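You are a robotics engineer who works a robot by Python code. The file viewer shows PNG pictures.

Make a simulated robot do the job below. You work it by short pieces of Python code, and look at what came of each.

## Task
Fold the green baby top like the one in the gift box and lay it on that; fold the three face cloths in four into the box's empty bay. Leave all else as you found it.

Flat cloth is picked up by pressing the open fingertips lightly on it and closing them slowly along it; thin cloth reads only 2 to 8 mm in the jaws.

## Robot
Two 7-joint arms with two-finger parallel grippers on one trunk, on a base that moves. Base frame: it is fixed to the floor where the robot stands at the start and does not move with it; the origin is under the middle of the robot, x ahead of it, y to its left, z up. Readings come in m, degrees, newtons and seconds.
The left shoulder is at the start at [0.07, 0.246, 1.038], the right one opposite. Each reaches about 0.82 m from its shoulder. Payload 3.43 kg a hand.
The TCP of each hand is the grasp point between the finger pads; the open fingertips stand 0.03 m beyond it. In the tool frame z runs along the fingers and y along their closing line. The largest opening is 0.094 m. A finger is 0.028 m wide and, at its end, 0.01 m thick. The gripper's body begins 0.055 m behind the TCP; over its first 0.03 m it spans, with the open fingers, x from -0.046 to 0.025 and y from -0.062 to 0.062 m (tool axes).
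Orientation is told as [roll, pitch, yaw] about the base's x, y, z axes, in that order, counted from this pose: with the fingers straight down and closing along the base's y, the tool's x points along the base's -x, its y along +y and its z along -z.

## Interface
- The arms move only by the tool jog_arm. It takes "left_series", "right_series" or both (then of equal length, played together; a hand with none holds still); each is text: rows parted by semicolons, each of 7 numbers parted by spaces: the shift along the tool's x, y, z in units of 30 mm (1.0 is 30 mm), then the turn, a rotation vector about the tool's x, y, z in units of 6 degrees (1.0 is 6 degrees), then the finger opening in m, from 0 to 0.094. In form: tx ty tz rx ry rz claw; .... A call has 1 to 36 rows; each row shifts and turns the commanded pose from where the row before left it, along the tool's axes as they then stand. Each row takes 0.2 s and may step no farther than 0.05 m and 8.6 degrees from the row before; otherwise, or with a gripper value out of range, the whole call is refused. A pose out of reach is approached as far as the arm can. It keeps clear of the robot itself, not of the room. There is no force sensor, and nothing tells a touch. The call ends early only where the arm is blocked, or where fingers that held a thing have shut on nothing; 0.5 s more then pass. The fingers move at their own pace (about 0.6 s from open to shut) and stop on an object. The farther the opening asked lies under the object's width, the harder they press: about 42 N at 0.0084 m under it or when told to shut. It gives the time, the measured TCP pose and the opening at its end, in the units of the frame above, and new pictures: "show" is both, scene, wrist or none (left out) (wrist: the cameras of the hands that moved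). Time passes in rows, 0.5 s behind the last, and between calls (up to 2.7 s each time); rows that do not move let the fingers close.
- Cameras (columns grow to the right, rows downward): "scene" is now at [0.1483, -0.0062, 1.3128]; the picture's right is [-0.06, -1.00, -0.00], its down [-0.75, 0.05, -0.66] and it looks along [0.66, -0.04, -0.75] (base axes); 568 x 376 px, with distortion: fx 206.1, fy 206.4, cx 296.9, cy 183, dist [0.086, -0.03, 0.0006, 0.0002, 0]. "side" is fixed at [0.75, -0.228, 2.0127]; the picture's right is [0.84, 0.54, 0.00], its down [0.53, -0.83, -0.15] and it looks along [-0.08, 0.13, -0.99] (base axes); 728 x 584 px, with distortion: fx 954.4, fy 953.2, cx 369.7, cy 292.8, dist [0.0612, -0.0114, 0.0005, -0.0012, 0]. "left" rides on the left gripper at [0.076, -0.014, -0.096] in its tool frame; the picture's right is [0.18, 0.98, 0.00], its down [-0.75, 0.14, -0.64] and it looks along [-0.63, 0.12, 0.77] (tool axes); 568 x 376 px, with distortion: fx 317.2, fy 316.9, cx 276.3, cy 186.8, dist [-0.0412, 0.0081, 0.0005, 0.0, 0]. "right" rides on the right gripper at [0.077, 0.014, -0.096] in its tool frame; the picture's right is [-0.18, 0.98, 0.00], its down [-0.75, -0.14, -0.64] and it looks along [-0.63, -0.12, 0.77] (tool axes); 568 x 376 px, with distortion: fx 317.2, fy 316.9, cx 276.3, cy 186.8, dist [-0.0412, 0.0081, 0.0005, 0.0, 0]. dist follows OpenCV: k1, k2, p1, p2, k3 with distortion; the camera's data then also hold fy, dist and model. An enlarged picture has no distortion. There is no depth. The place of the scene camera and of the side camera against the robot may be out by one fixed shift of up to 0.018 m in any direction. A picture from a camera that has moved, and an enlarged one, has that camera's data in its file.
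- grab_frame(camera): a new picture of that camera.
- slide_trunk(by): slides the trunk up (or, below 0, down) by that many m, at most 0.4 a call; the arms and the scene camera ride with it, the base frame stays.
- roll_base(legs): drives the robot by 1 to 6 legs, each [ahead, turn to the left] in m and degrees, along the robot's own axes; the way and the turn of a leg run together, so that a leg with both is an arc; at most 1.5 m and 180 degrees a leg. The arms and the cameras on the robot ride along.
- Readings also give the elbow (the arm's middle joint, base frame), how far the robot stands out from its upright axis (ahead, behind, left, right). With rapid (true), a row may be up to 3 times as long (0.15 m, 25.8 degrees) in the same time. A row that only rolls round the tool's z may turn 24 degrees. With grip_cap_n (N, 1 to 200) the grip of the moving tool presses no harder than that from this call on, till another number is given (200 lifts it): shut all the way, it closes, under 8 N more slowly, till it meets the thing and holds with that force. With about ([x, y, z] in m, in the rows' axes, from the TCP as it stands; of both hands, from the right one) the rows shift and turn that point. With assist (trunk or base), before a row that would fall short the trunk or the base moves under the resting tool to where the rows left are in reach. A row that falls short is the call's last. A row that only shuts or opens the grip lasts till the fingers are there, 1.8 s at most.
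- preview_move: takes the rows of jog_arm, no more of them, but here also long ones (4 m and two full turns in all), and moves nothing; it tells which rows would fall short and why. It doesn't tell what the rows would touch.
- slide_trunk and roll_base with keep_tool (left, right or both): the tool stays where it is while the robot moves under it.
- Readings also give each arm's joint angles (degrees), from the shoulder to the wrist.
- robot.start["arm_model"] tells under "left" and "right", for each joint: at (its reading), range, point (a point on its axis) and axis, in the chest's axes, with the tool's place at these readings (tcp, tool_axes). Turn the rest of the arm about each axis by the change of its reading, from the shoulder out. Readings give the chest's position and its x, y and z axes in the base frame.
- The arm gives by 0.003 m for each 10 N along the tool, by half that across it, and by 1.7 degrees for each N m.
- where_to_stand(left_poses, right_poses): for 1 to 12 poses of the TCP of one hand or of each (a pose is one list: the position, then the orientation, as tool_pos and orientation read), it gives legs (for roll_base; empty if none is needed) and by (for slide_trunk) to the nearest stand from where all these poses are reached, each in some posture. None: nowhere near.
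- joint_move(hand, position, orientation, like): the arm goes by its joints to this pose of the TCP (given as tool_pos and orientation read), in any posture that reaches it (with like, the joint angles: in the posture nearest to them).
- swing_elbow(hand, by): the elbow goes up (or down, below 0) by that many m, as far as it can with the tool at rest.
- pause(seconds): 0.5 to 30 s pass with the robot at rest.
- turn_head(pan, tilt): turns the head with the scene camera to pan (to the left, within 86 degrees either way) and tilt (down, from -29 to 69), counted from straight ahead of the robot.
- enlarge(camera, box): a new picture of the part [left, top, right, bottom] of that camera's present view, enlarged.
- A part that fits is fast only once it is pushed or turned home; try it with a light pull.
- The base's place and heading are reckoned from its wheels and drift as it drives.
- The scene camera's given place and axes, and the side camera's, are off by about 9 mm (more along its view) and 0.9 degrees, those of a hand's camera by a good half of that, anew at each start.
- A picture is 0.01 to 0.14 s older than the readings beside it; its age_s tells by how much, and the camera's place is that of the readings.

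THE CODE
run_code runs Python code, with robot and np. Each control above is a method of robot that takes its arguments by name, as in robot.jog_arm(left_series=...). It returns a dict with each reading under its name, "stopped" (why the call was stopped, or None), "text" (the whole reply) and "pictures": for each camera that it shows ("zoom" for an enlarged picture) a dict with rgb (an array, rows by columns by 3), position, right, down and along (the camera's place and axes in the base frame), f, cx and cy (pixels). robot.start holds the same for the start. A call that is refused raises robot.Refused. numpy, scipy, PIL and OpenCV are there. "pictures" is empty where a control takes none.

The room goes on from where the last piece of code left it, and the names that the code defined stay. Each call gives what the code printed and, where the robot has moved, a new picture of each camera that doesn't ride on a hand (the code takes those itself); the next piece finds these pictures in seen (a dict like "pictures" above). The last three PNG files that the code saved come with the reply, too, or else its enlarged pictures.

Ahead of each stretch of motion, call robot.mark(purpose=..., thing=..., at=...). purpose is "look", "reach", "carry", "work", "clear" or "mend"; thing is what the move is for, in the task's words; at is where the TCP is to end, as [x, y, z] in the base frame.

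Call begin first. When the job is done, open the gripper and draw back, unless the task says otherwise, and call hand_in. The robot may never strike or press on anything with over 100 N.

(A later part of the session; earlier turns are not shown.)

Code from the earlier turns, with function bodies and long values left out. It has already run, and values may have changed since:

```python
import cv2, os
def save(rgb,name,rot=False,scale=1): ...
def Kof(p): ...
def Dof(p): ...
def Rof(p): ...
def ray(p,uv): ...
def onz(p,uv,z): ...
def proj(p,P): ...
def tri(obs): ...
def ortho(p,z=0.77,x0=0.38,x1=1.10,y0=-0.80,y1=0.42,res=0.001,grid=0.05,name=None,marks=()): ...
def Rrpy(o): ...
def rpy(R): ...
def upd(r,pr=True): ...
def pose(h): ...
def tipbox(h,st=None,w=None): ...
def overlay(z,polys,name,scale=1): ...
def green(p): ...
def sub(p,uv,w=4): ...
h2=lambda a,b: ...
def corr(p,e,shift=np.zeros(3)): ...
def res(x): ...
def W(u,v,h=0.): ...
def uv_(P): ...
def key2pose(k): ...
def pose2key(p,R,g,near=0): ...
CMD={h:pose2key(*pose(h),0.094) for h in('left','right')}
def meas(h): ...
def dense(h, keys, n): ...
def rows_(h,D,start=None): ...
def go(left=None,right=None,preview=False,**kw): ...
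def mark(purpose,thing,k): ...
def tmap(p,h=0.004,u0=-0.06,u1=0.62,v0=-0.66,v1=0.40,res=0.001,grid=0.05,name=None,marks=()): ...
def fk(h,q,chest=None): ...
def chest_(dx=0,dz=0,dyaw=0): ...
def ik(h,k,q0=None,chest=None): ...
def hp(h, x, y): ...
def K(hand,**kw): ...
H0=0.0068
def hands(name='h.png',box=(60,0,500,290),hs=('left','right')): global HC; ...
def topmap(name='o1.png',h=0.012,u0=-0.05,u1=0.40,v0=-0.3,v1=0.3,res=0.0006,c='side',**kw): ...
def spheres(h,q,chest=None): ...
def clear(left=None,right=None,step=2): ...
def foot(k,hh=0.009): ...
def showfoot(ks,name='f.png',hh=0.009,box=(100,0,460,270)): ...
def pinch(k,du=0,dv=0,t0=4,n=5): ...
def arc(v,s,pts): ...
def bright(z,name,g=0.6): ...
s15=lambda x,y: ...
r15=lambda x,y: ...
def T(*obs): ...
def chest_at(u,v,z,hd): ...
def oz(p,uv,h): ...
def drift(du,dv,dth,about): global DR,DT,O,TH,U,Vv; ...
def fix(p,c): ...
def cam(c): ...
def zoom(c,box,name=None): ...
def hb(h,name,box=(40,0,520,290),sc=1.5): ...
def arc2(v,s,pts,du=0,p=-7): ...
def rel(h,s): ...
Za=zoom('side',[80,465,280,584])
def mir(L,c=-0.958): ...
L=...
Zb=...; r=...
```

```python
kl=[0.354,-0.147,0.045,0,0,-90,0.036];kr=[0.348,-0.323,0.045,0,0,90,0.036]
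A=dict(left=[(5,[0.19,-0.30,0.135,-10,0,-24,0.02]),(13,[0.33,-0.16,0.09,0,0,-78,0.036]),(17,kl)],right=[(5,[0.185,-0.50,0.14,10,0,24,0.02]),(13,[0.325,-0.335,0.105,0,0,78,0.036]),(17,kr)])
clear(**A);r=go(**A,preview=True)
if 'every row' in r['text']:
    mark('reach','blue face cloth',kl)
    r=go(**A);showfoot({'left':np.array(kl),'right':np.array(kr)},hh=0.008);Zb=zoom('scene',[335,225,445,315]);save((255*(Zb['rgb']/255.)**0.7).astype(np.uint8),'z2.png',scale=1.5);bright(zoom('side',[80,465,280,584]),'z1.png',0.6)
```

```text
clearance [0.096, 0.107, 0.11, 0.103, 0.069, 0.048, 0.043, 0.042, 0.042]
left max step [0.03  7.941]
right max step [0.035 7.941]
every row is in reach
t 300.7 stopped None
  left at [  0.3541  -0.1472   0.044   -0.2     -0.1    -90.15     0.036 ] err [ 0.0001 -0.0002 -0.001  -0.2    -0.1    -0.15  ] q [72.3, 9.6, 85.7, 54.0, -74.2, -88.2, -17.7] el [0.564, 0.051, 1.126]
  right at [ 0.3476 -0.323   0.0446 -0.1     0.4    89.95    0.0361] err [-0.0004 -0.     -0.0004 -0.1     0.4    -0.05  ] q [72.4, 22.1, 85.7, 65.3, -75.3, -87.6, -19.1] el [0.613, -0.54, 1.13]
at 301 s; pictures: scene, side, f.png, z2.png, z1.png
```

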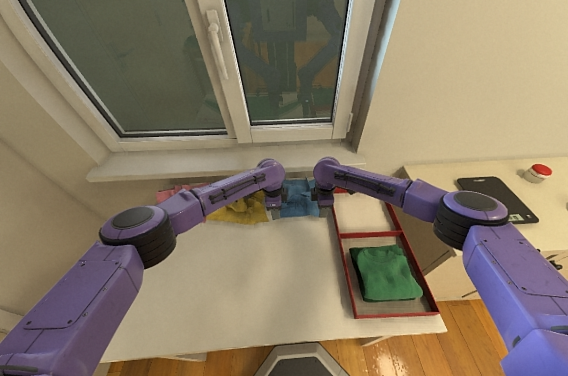

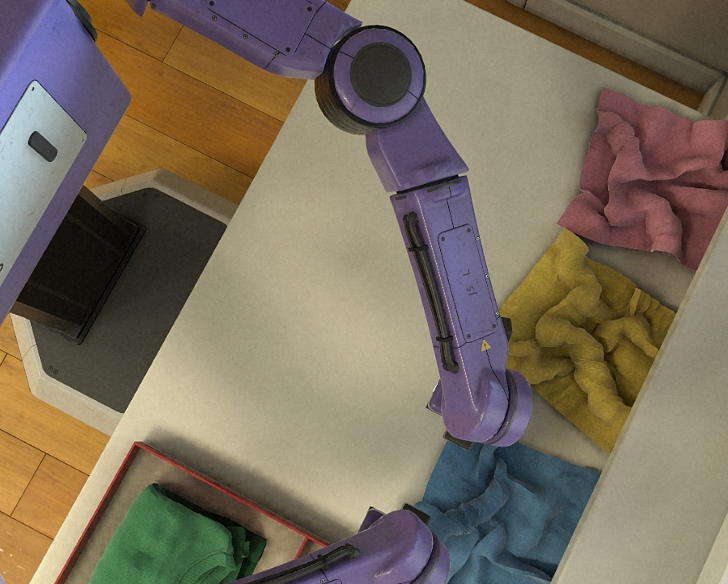

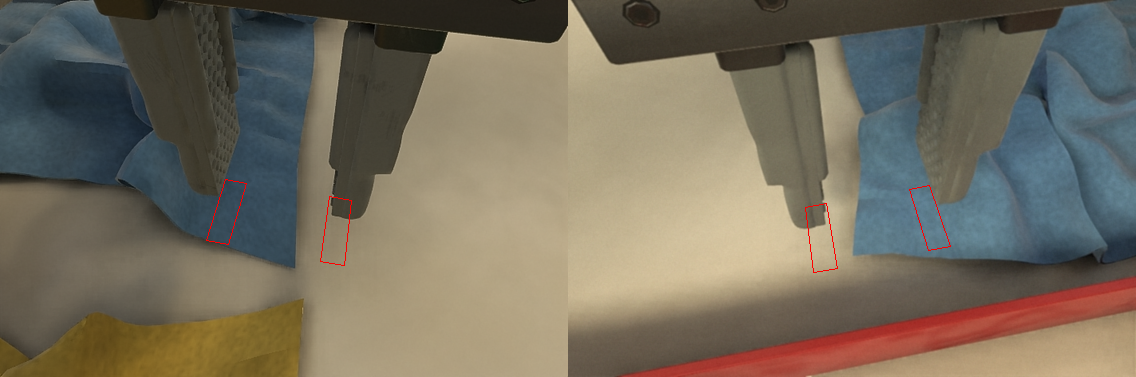

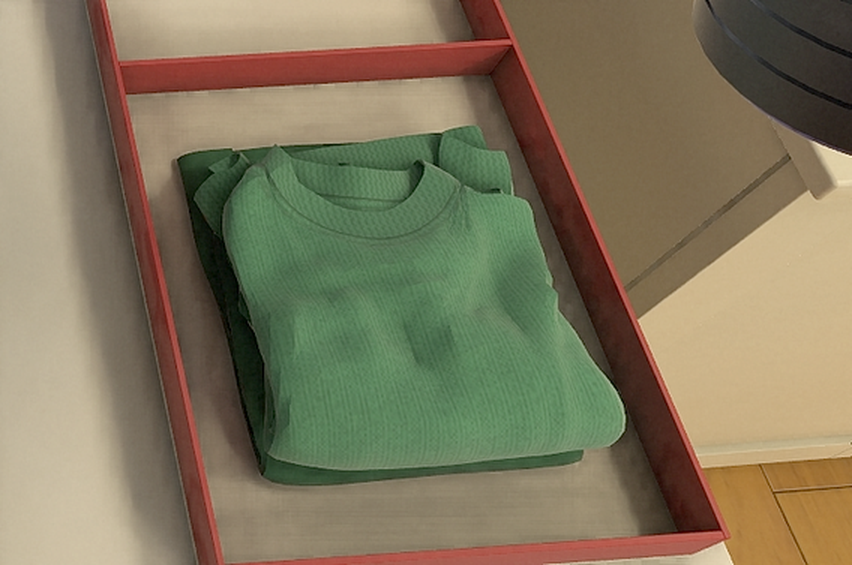

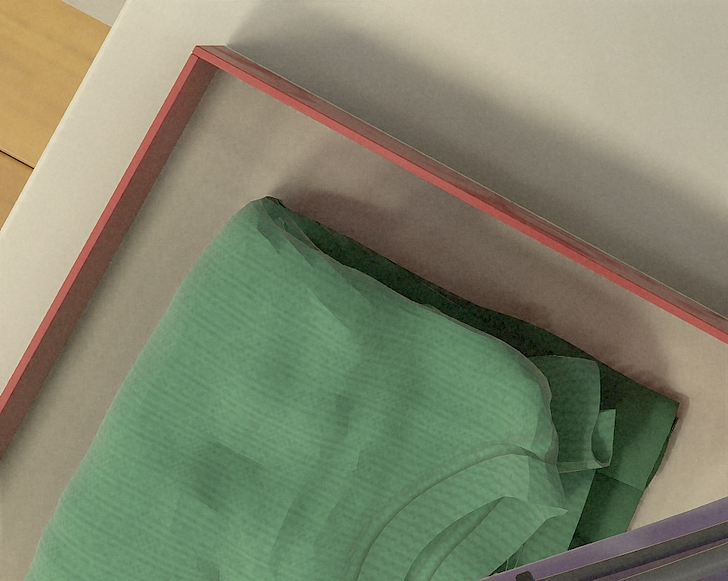

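```python
a=[0.356,-0.149,H0-0.0025,0,0,-90,0.034];b=[0.351,-0.321,H0-0.0025,0,0,90,0.034]
mark('reach','blue face cloth',a)
r=go(left=pinch(a,du=0.010,t0=4,n=5),right=pinch(b,du=0.010,t0=4,n=5))
hands(box=(130,20,430,260))
```

```text
t 304.0 stopped None
  left at [  0.3657  -0.1499   0.0058   0.      -0.1    -90.35     0.    ] err [-0.0003 -0.0009  0.0015  0.     -0.1    -0.35  ] q [69.0, 1.8, 84.3, 38.6, -74.8, -82.8, -27.1] el [0.562, 0.0109, 1.11]
  right at [ 0.3597 -0.3205  0.0064 -0.3     0.     89.95    0.0018] err [-0.0013  0.0005  0.0021 -0.3     0.     -0.05  ] q [69.5, 16.3, 84.2, 53.8, -76.5, -81.9, -26.3] el [0.612, -0.511, 1.114]
at 304 s; pictures: scene, side, h.png
```

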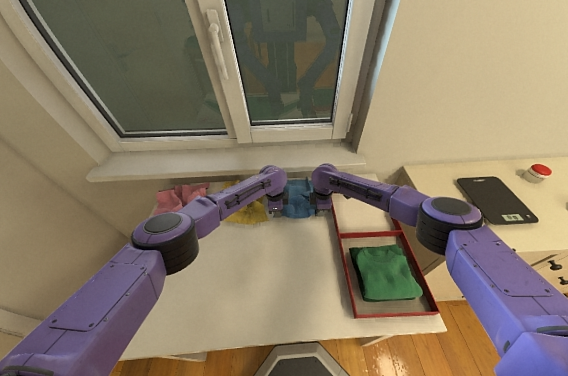

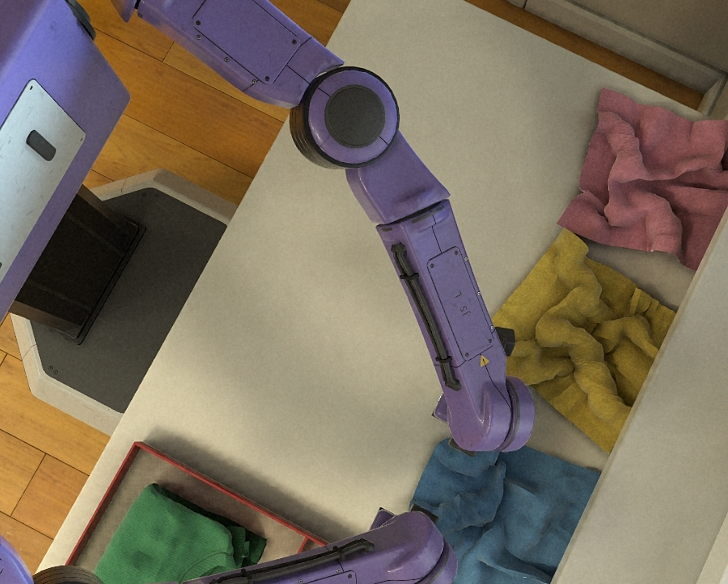

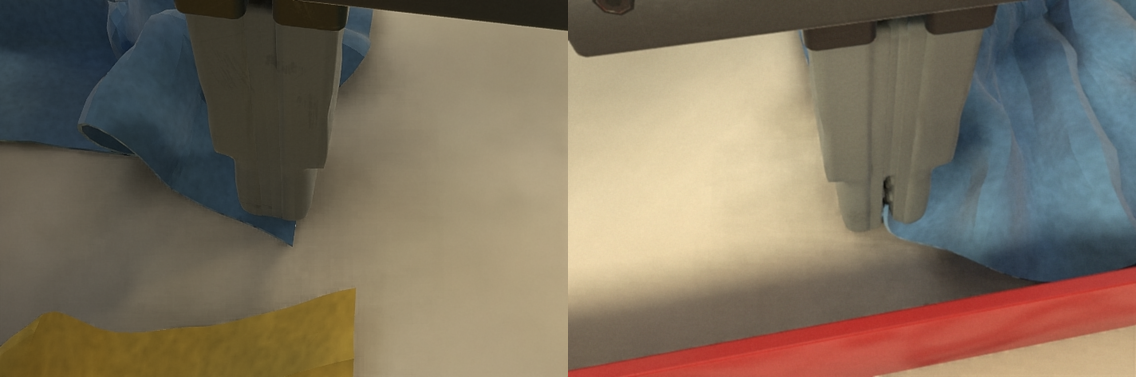

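```python
k=K('left',u=0.375,v=-0.147,h=0.024,g=0.03,r=4)
mark('mend','blue face cloth',k)
r=go(left=[(2,K('left',h=0.018)),(5,k)])
showfoot({'left':k},hh=0.007,box=(130,20,430,260))
```

```text
t 305.8 stopped None
  left at [  0.3751  -0.1477   0.024    4.      -0.2    -90.15     0.03  ] err [ 0.0001 -0.0007 -0.      0.     -0.2    -0.15  ] q [70.6, 6.4, 84.7, 47.2, -79.1, -81.2, -22.5] el [0.563, 0.035, 1.118]
at 306 s; pictures: scene, side, f.png
```

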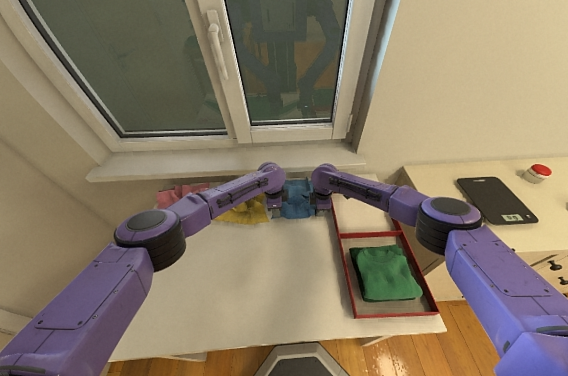

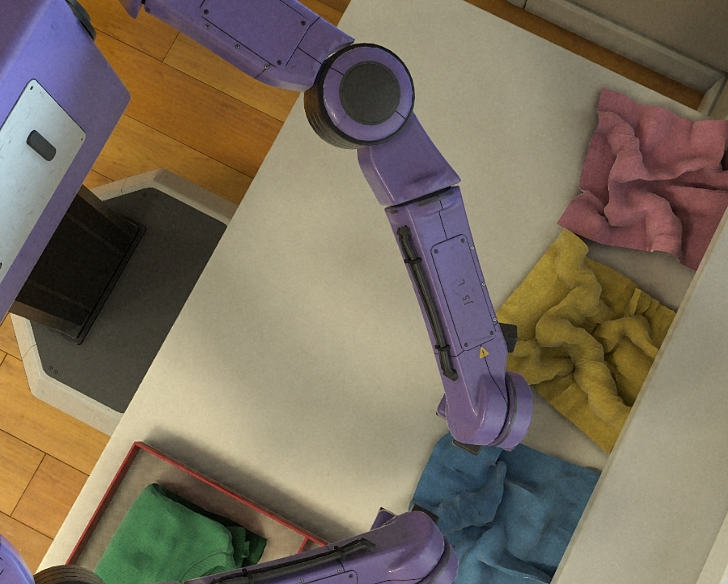

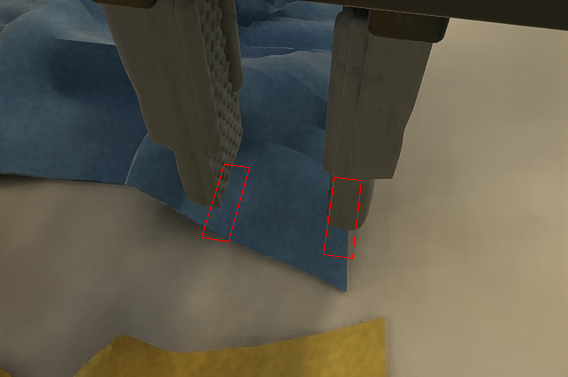

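```python
a=[0.372,-0.148,H0-0.003,0,0,-90,0.026]
mark('mend','blue face cloth',a)
r=go(left=pinch(a,du=0.001,t0=3,n=4))
hands(box=(130,20,430,260))
```

```text
t 309.0 stopped None
  left at [  0.3731  -0.1492   0.0058  -0.1     -0.1    -90.35     0.0066] err [ 0.0001 -0.0012  0.002  -0.1    -0.1    -0.35  ] q [68.4, -0.8, 85.7, 33.1, -74.9, -83.0, -30.1] el [0.5609, -0.002, 1.109]
at 309 s; pictures: scene, side, h.png
```

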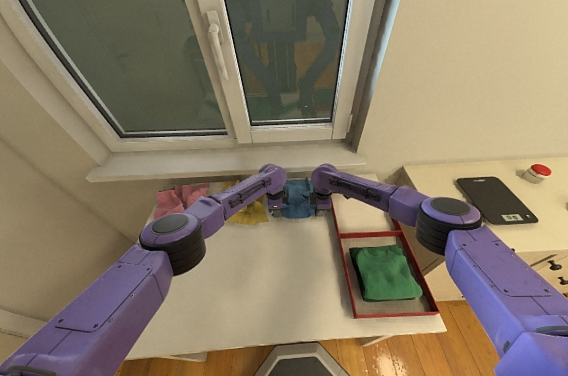

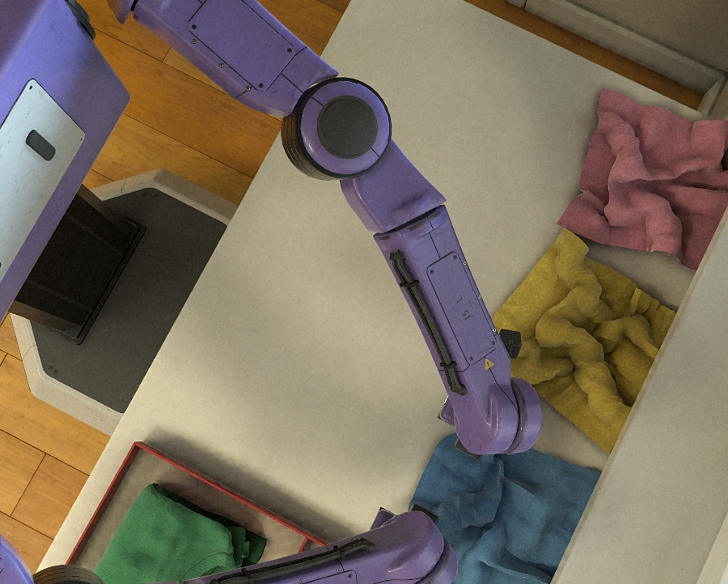

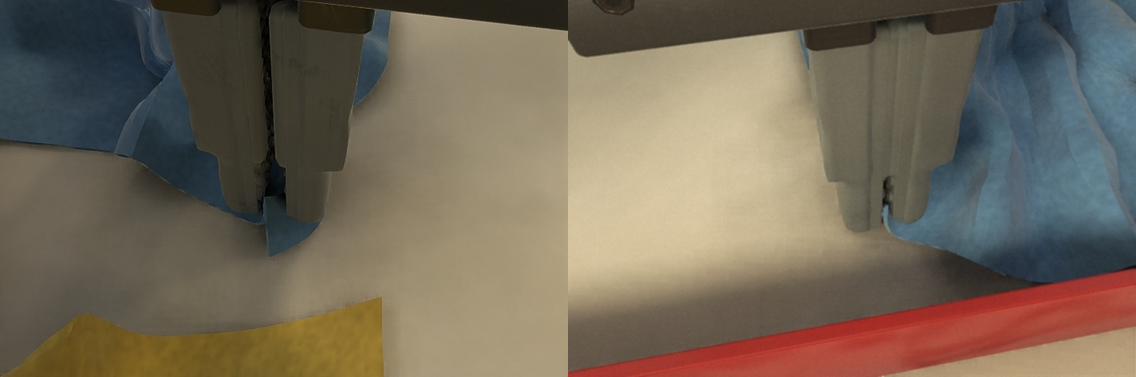

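```python
L=[(4,[0.352,-0.142,0.05,0,0,-90,0]),(10,[0.31,-0.11,0.19,0,0,-90,0]),(15,[0.29,-0.088,0.29,0,0,-90,0])]
Rr=[(4,[0.343,-0.32,0.05,0,0,90,0]),(10,[0.308,-0.306,0.195,0,0,90,0]),(15,[0.29,-0.292,0.297,0,0,90,0])]
mark('carry','blue face cloth',L[-1][1])
r=go(left=L,right=Rr)
Zb=zoom('scene',[225,130,375,270]);save((255*(Zb['rgb']/255.)**0.8).astype(np.uint8),'z2.png',scale=1.5);hands(box=(60,0,500,290))
```

```text
t 312.5 stopped None
  left at [  0.291   -0.0878   0.2885  -0.3     -0.2    -90.25     0.0021] err [ 0.001   0.0002 -0.0015 -0.3    -0.2    -0.25  ] q [98.6, 33.6, 88.1, 92.0, -45.2, -113.3, 5.6] el [0.531, 0.165, 1.254]
  right at [ 0.2894 -0.2904  0.2971  0.1     0.1    89.95    0.0018] err [-0.0006  0.0016  0.0001  0.1     0.1    -0.05  ] q [99.8, 30.0, 88.1, 90.2, -44.0, -113.9, 7.7] el [0.613, -0.578, 1.261]
at 313 s; pictures: scene, side, z2.png, h.png
```

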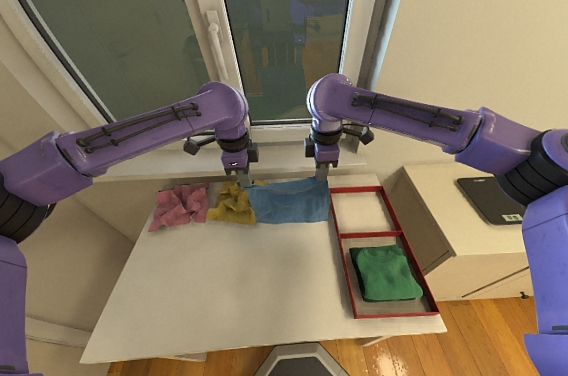

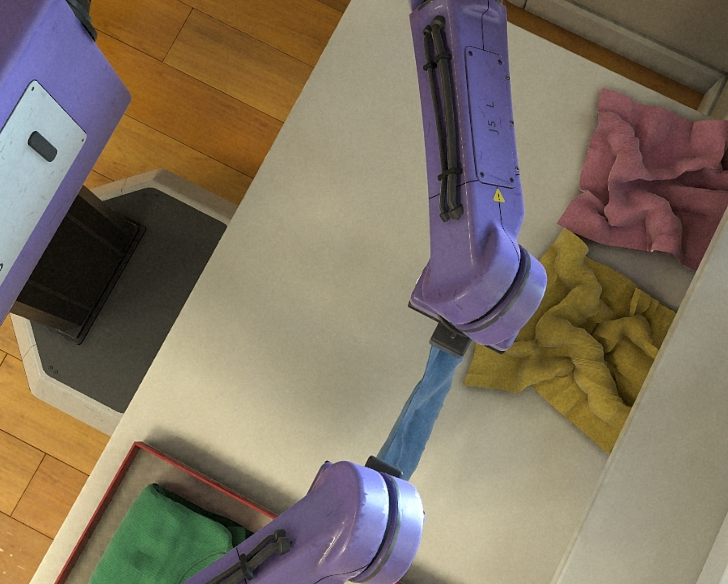

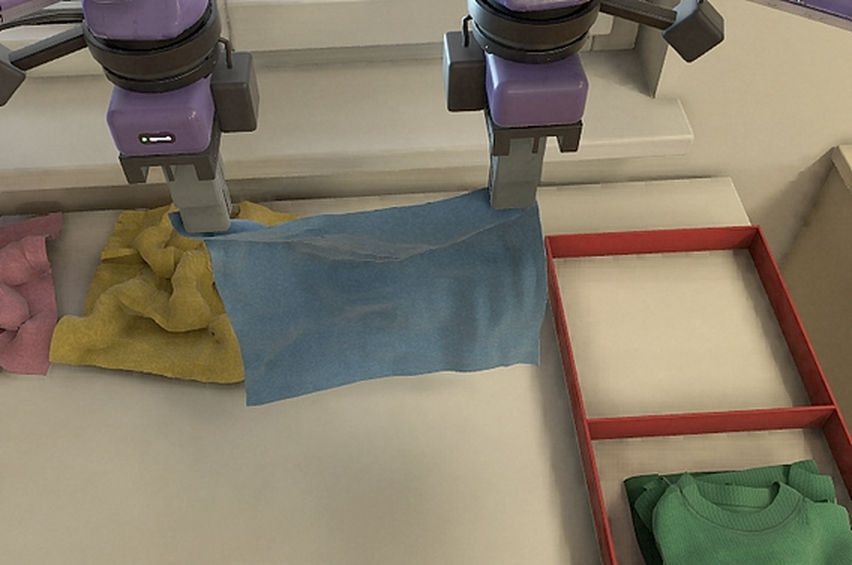

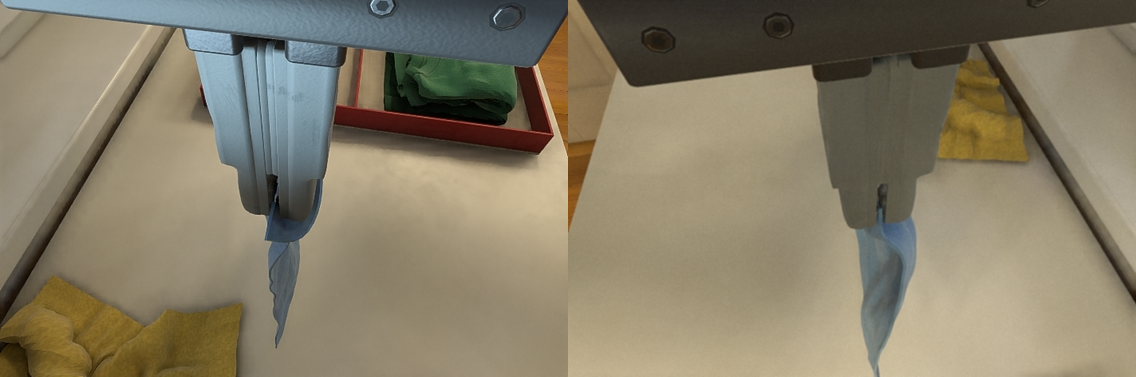

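```python
print('bottom L',T((Zb,s15(247,406)),(HC['left'],hp('left',276,349))))
def onu(p,uv,u):
    o,d=ray(p,uv);a=uv_(o);b=uv_(o+d)-a;return np.round(a+b*(u-a[0])/b[0],4)
for n,uv in dict(bl=(247,406),br=(537,367),tl=(170,214),tr=(537,203),tm=(370,211)).items(): print(n,onu(Zb,s15(*uv),0.29))
```

```text
bottom L (array([ 0.2938, -0.0784,  0.0396]), [0.0053, 0.0053])
bl [ 0.29   -0.0745  0.0397]
br [ 0.29   -0.3301  0.0749]
tl [ 0.29   -0.0651  0.2969]
tr [ 0.29   -0.3091  0.2875]
tm [ 0.29   -0.1962  0.2888]
at 313 s; pictures: none, as the robot has not moved
```

```python
vl,vr=-0.086,-0.296
L=[(3,[0.297,vl,0.262,0,0,-90,0]),(7,[0.255,vl,0.205,0,0,-90,0]),(12,[0.175,vl,0.135,0,0,-90,0]),(17,[0.115,vl,0.10,0,0,-90,0])]
Rr=[(t,[k[0],vr,k[2]+0.006,0,0,90,0]) for t,k in L]
mark('work','blue face cloth',L[-1][1])
r=go(left=L,right=Rr)
Za=topmap(h=0.007,u0=0.0,u1=0.40,v0=-0.38,v1=0.0,res=0.0005);Zb=zoom('scene',[225,200,345,310]);bright(Zb,'z.png',0.8);hands(box=(0,0,568,300))
```

```text
t 317.0 stopped None
  left at [  0.1156  -0.086    0.099   -0.3     -0.2    -90.25     0.0021] err [ 0.0006  0.     -0.001  -0.3    -0.2    -0.25  ] q [78.5, 45.8, 76.4, 126.5, -82.0, -92.4, 21.3] el [0.488, 0.213, 1.166]
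  right at [ 0.1144 -0.2945  0.1054 -0.     -0.1    89.95    0.0018] err [-0.0006  0.0015 -0.0006 -0.     -0.1    -0.05  ] q [80.0, 41.9, 76.2, 125.6, -80.5, -93.1, 24.2] el [0.587, -0.634, 1.169]
at 317 s; pictures: scene, side, o1.png, z.png, h.png
```

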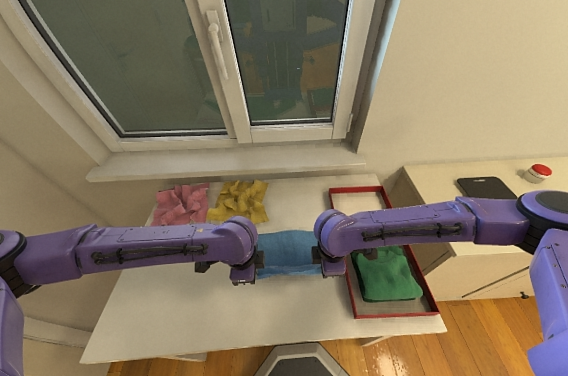

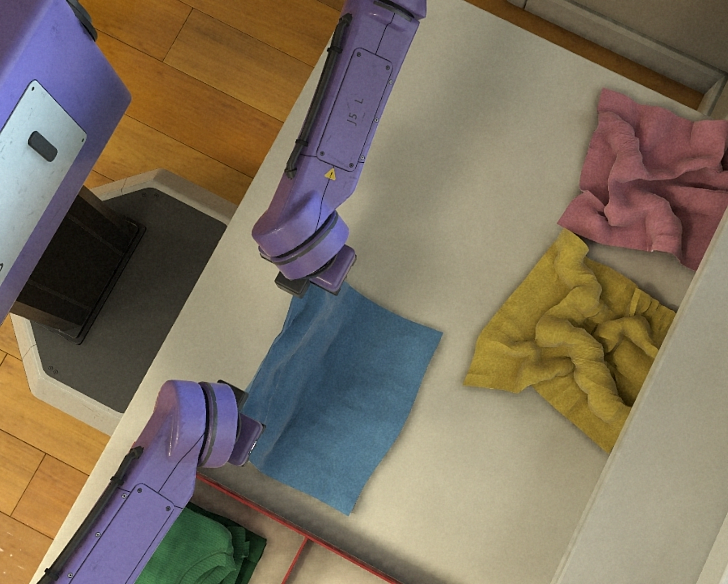

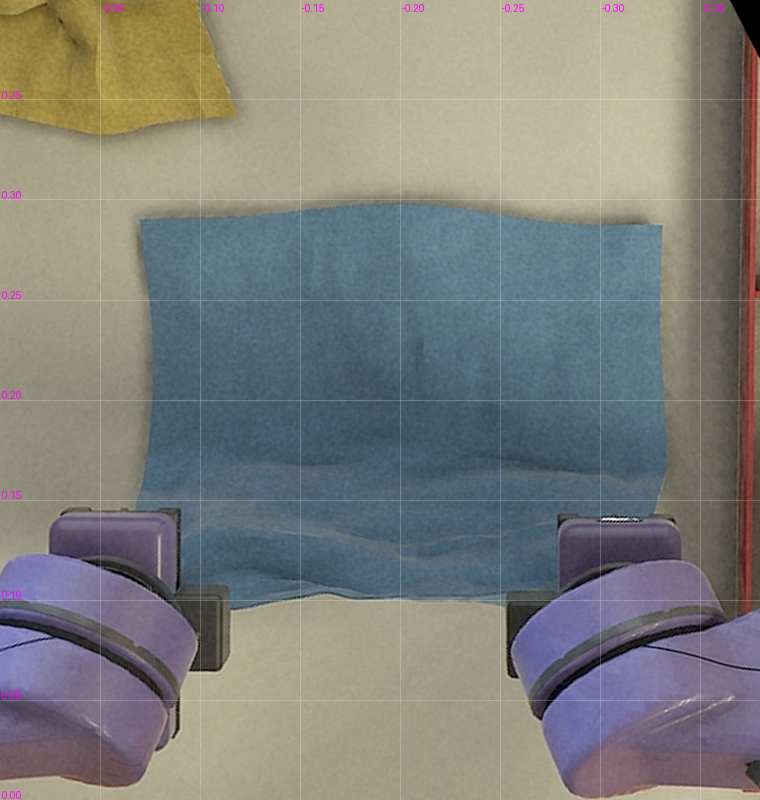

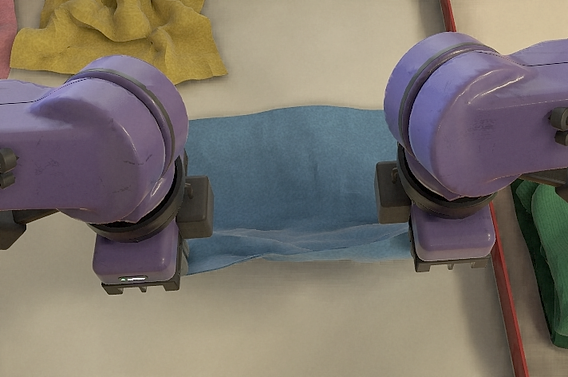

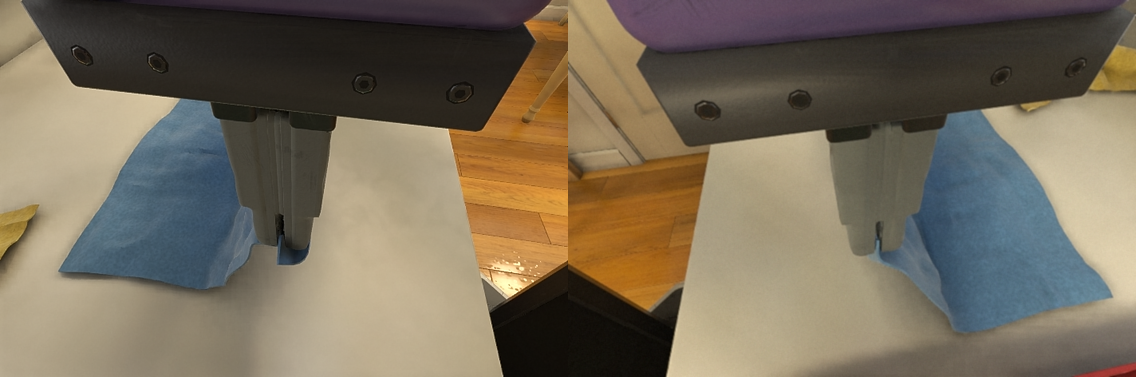

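```python
def fold1(uL,vL,uR,vR,u0):
    f=lambda u1,v,s:[(4,[u0+(u1-u0)*0.36,v,0.099,-s*5,0,-s*90,0]),(9,[u0+(u1-u0)*0.76,v,0.07,-s*16,0,-s*90,0]),(14,[u1,v,0.021,-s*28,0,-s*90,0])]
    return dict(left=f(uL,vL,1),right=f(uR,vR,-1))
A=fold1(0.257,-0.089,0.265,-0.314,0.115)
r=go(**A,preview=True)
if 'every row' in r['text']:
    mark('work','blue face cloth',A['left'][-1][1])
    r=go(**A)
    Za=topmap(h=0.009,u0=0.05,u1=0.36,v0=-0.38,v1=0.0,res=0.0005);Zb=zoom('scene',[225,200,345,310]);bright(Zb,'z.png',0.8);hands(box=(60,0,500,290))
```

```text
left max step [0.016 3.04 ]
right max step [0.018 3.04 ]
every row is in reach
t 320.5 stopped None
  left at [  0.2573  -0.0928   0.0202 -28.2     -0.7    -89.95     0.0022] err [ 0.0003 -0.0038 -0.0008 -0.2    -0.7     0.05  ] q [68.9, 13.3, 82.9, 50.1, -45.4, -109.3, -18.6] el [0.554, 0.069, 1.109]
  right at [ 0.2642 -0.3095  0.0208 27.9    -0.4    89.65    0.0017] err [-0.0008  0.0045 -0.0002 -0.1    -0.4    -0.35  ] q [69.9, 12.0, 81.2, 47.3, -44.2, -109.0, -20.3] el [0.613, -0.49, 1.113]
at 321 s; pictures: scene, side, o1.png, z.png, h.png
```

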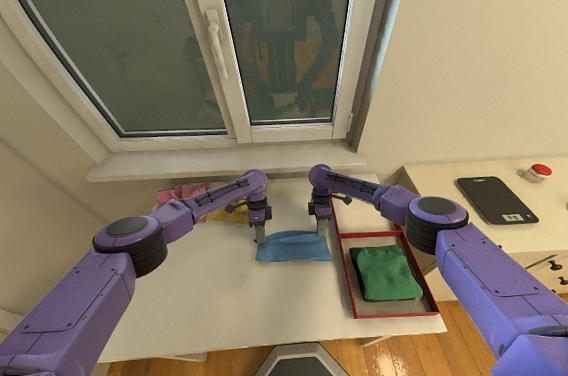

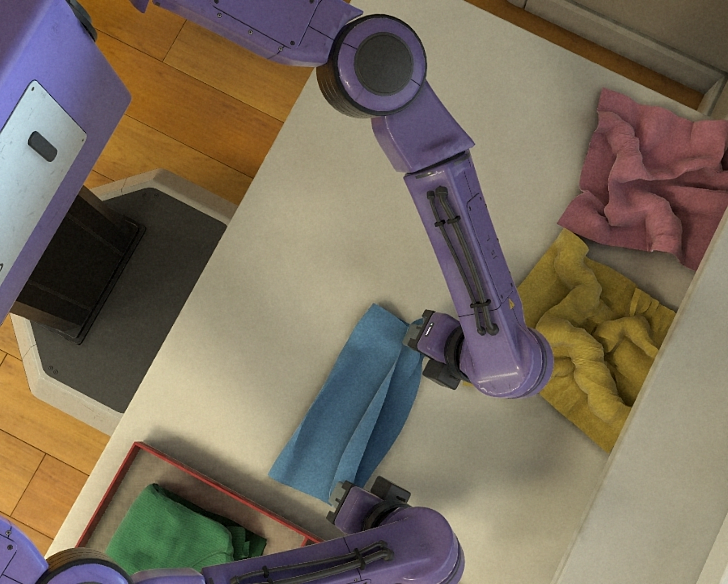

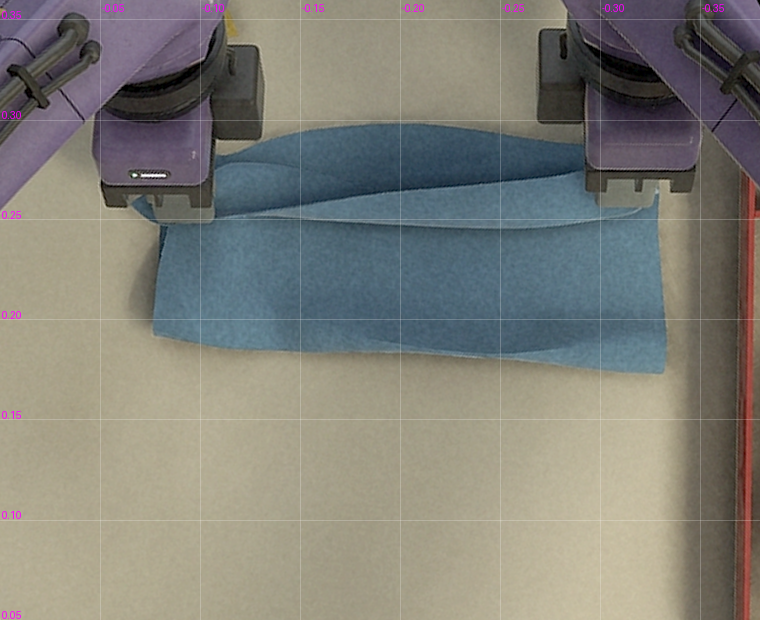

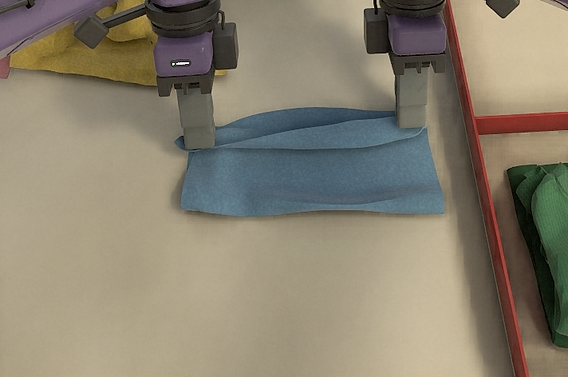

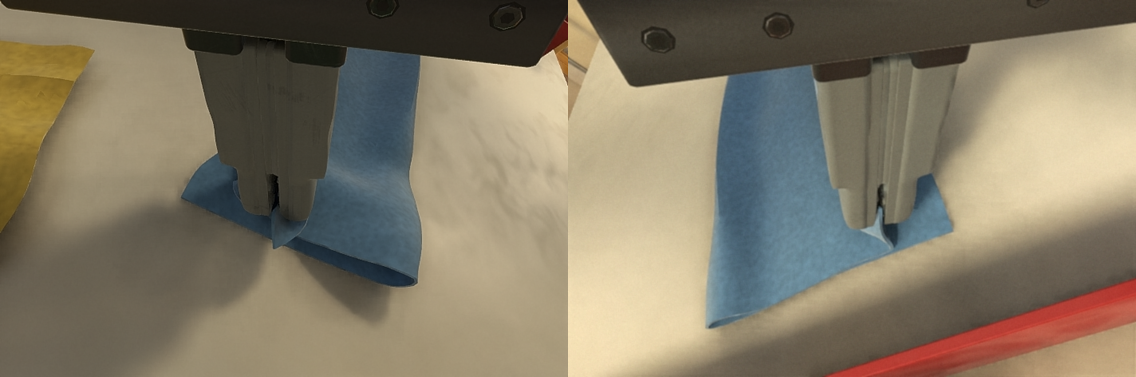

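```python
mark('work','blue face cloth',K('left',v=-0.096))
r=go(left=[(3,K('left',v=-0.097))],right=[(3,K('right',v=-0.307))])
Za=topmap(h=0.009,u0=0.05,u1=0.36,v0=-0.38,v1=0.0,res=0.0005);Zb=zoom('scene',[245,215,345,280]);save((255*(Zb['rgb']/255.)**0.8).astype(np.uint8),'z.png',scale=1.5);hands(box=(60,0,500,290))
```

```text
t 321.8 stopped None
  left at [  0.2575  -0.0969   0.0199 -28.1     -0.1    -90.15     0.0021] err [ 0.0005  0.0001 -0.0011 -0.1    -0.1    -0.15  ] q [69.1, 12.2, 82.5, 49.0, -45.4, -109.6, -18.3] el [0.556, 0.064, 1.109]
  right at [ 0.2643 -0.3067  0.0209 27.7     0.2    89.75    0.0017] err [-0.0007  0.0003 -0.0001 -0.3     0.2    -0.25  ] q [70.0, 11.1, 80.8, 46.6, -44.2, -109.2, -19.9] el [0.613, -0.485, 1.113]
at 322 s; pictures: scene, side, o1.png, z.png, h.png
```

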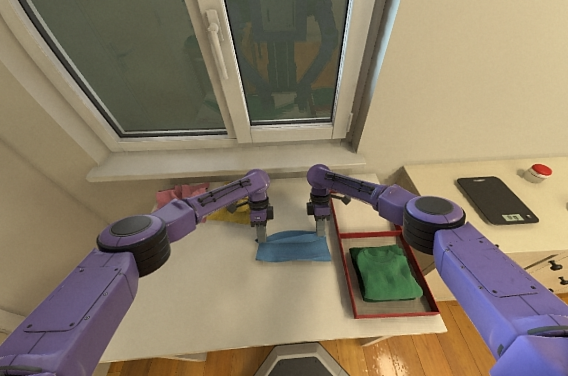

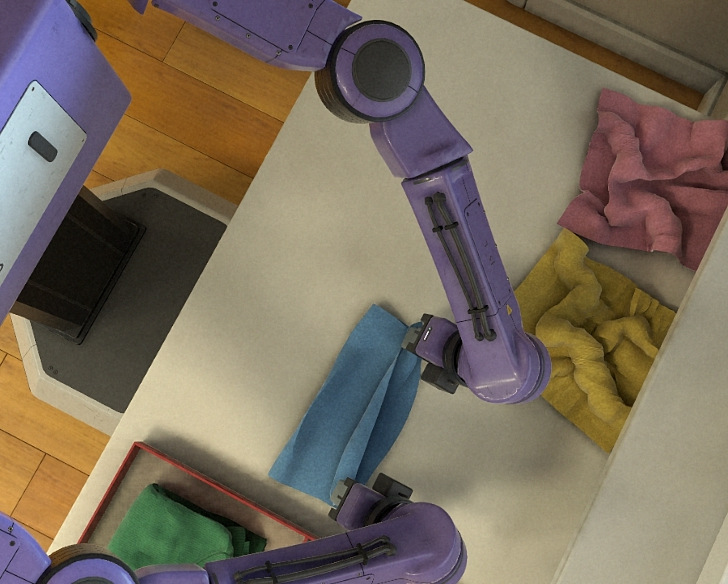

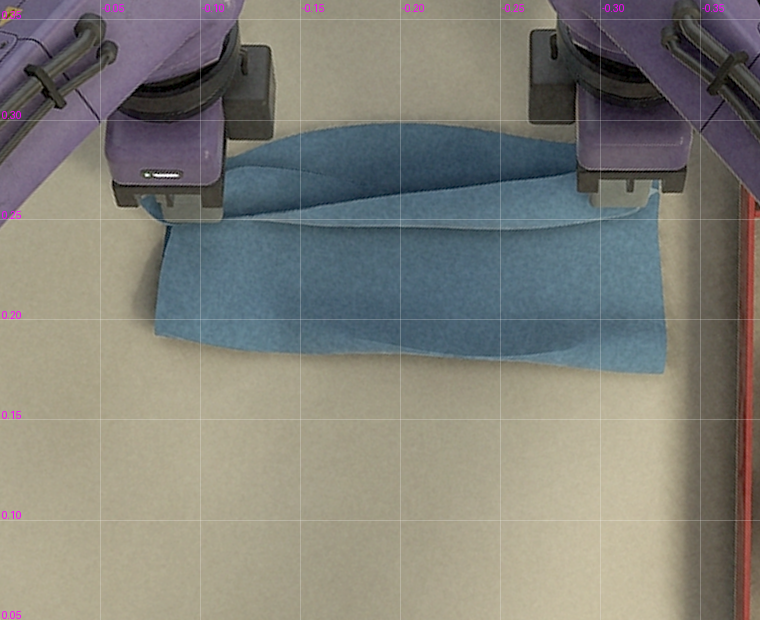

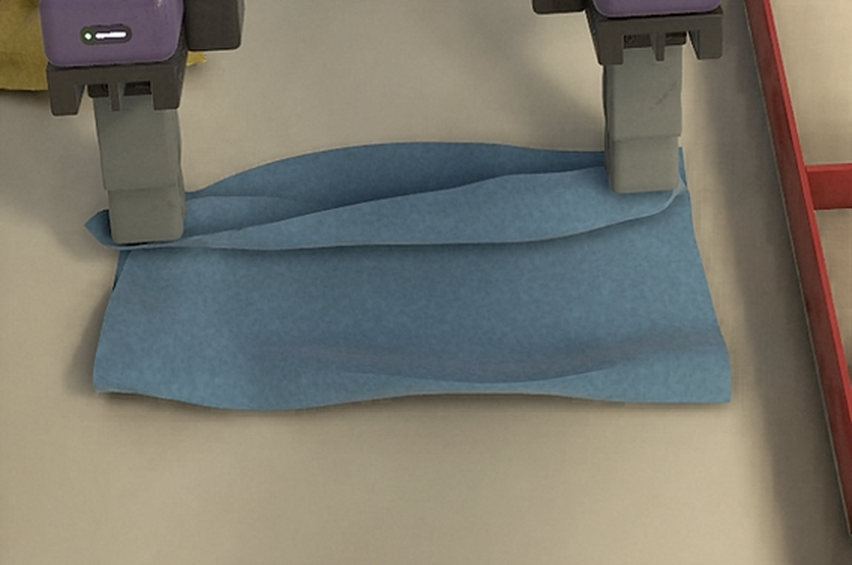

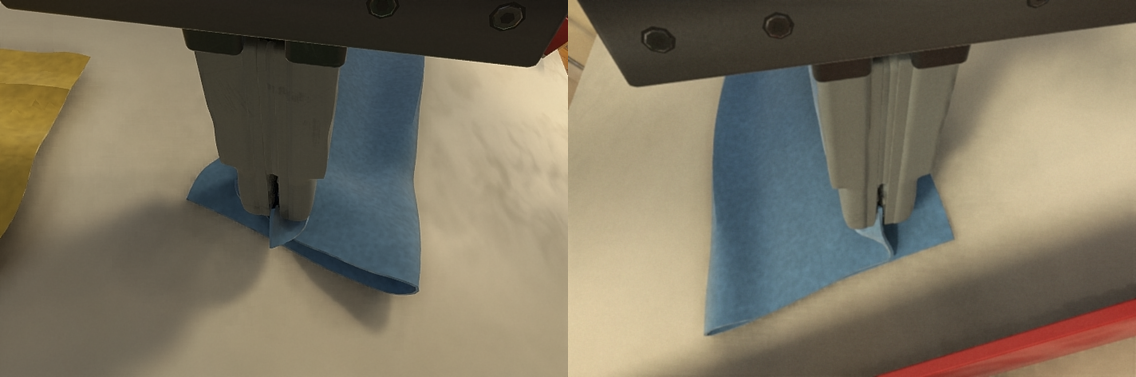

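```python
print(CMD)
print(meas('left'),meas('right'))
import inspect
```

```text
{'left': array([  0.257,  -0.097,   0.021, -28.   ,   0.   , -90.   ,   0.   ]), 'right': array([ 0.265, -0.307,  0.021, 28.   ,  0.   , 90.   ,  0.   ])}
[  0.2575  -0.0969   0.0199 -28.1     -0.1    -90.15     0.0021] [ 0.2643 -0.3067  0.0209 27.7     0.2    89.75    0.0017]
at 322 s; pictures: none, as the robot has not moved
```

```python
topmap('o1.png',0.008,0.0,0.40,-0.42,0.02,0.0005)
p=cam('scene');
P=np.array([W(u,v,0.01) for u in(0.1,0.36) for v in(-0.38,-0.02)]);uv=proj(p,P)
zoom('scene',[uv[:,0].min(),uv[:,1].min()-20,uv[:,0].max(),uv[:,1].max()],'o2.png')
hands('h.png',box=(0,0,568,376))
```

```text
at 322 s; pictures: o1.png, o2.png, h.png
```

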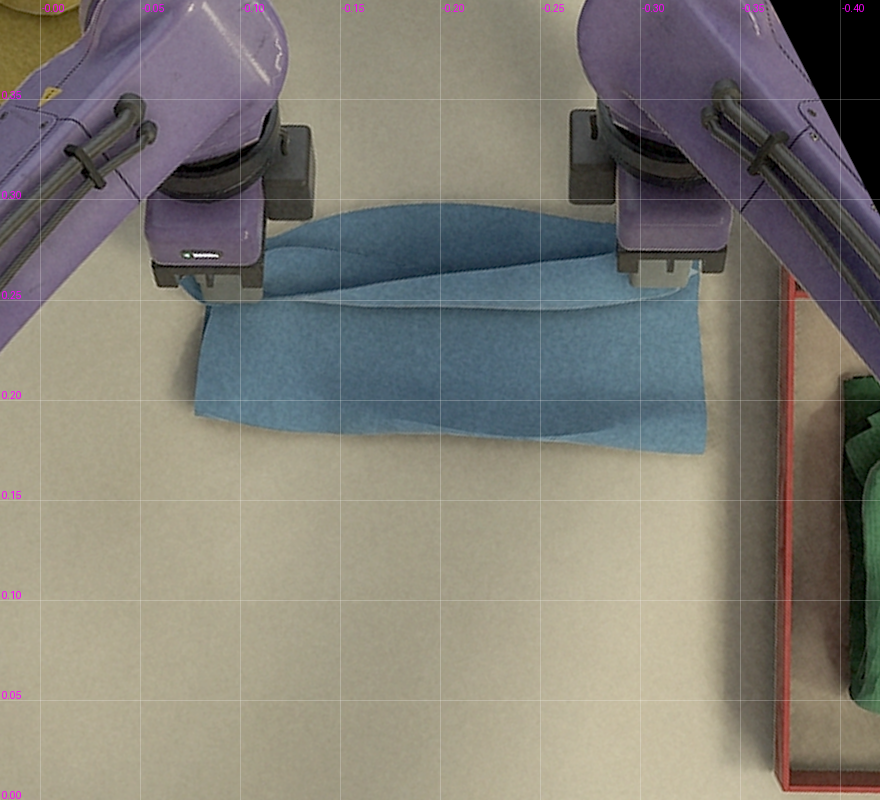

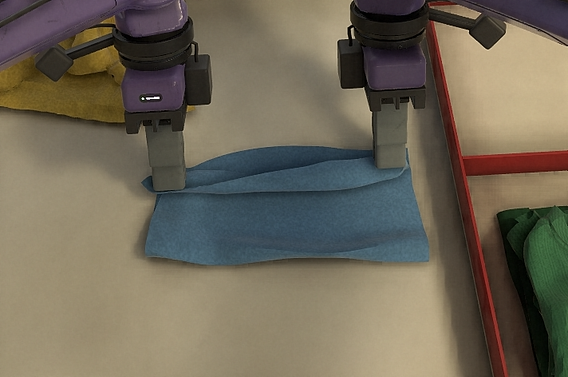

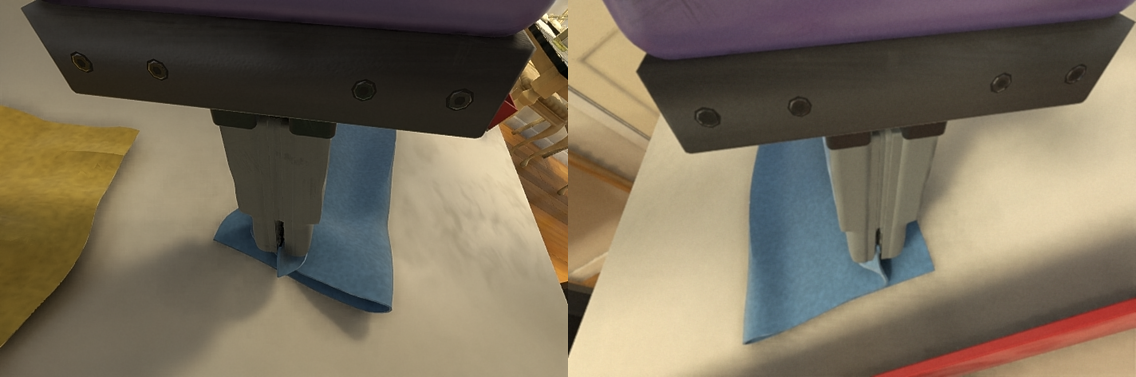

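```python
p=cam('scene');
def zbox(c,us,vs,hs,name=None,m=4):
    p=cam(c);P=np.array([W(u,v,h) for u in us for v in vs for h in hs]);uv=proj(p,P)
    return zoom(c,[uv[:,0].min()-m,uv[:,1].min()-m,uv[:,0].max()+m,uv[:,1].max()+m],name)
za=zbox('scene',(0.17,0.31),(-0.21,-0.06),(0.0,0.03));zb=zbox('scene',(0.17,0.31),(-0.34,-0.19),(0.0,0.03))
def up(a,k=2,g=1.0):
    a=np.clip(255*(a/255.)**g,0,255).astype(np.uint8);return cv2.resize(a,None,fx=k,fy=k,interpolation=cv2.INTER_CUBIC)
import cv2
save(np.hstack([up(za['rgb'],1.5,0.7),up(zb['rgb'],1.5,0.7)]),'o1.png')
zc=zbox('side',(0.17,0.31),(-0.34,-0.06),(0.0,0.03));save(up(zc['rgb'],1.5,0.7),'o2.png')
zl=zoom('left',(160,20,400,179));zr=zoom('right',(150,20,390,179))
save(np.hstack([up(zl['rgb'],1.4,0.8)[::-1,::-1],up(zr['rgb'],1.4,0.8)[::-1,::-1]]),'h.png')
```

```text
at 322 s; pictures: o1.png, o2.png, h.png
```

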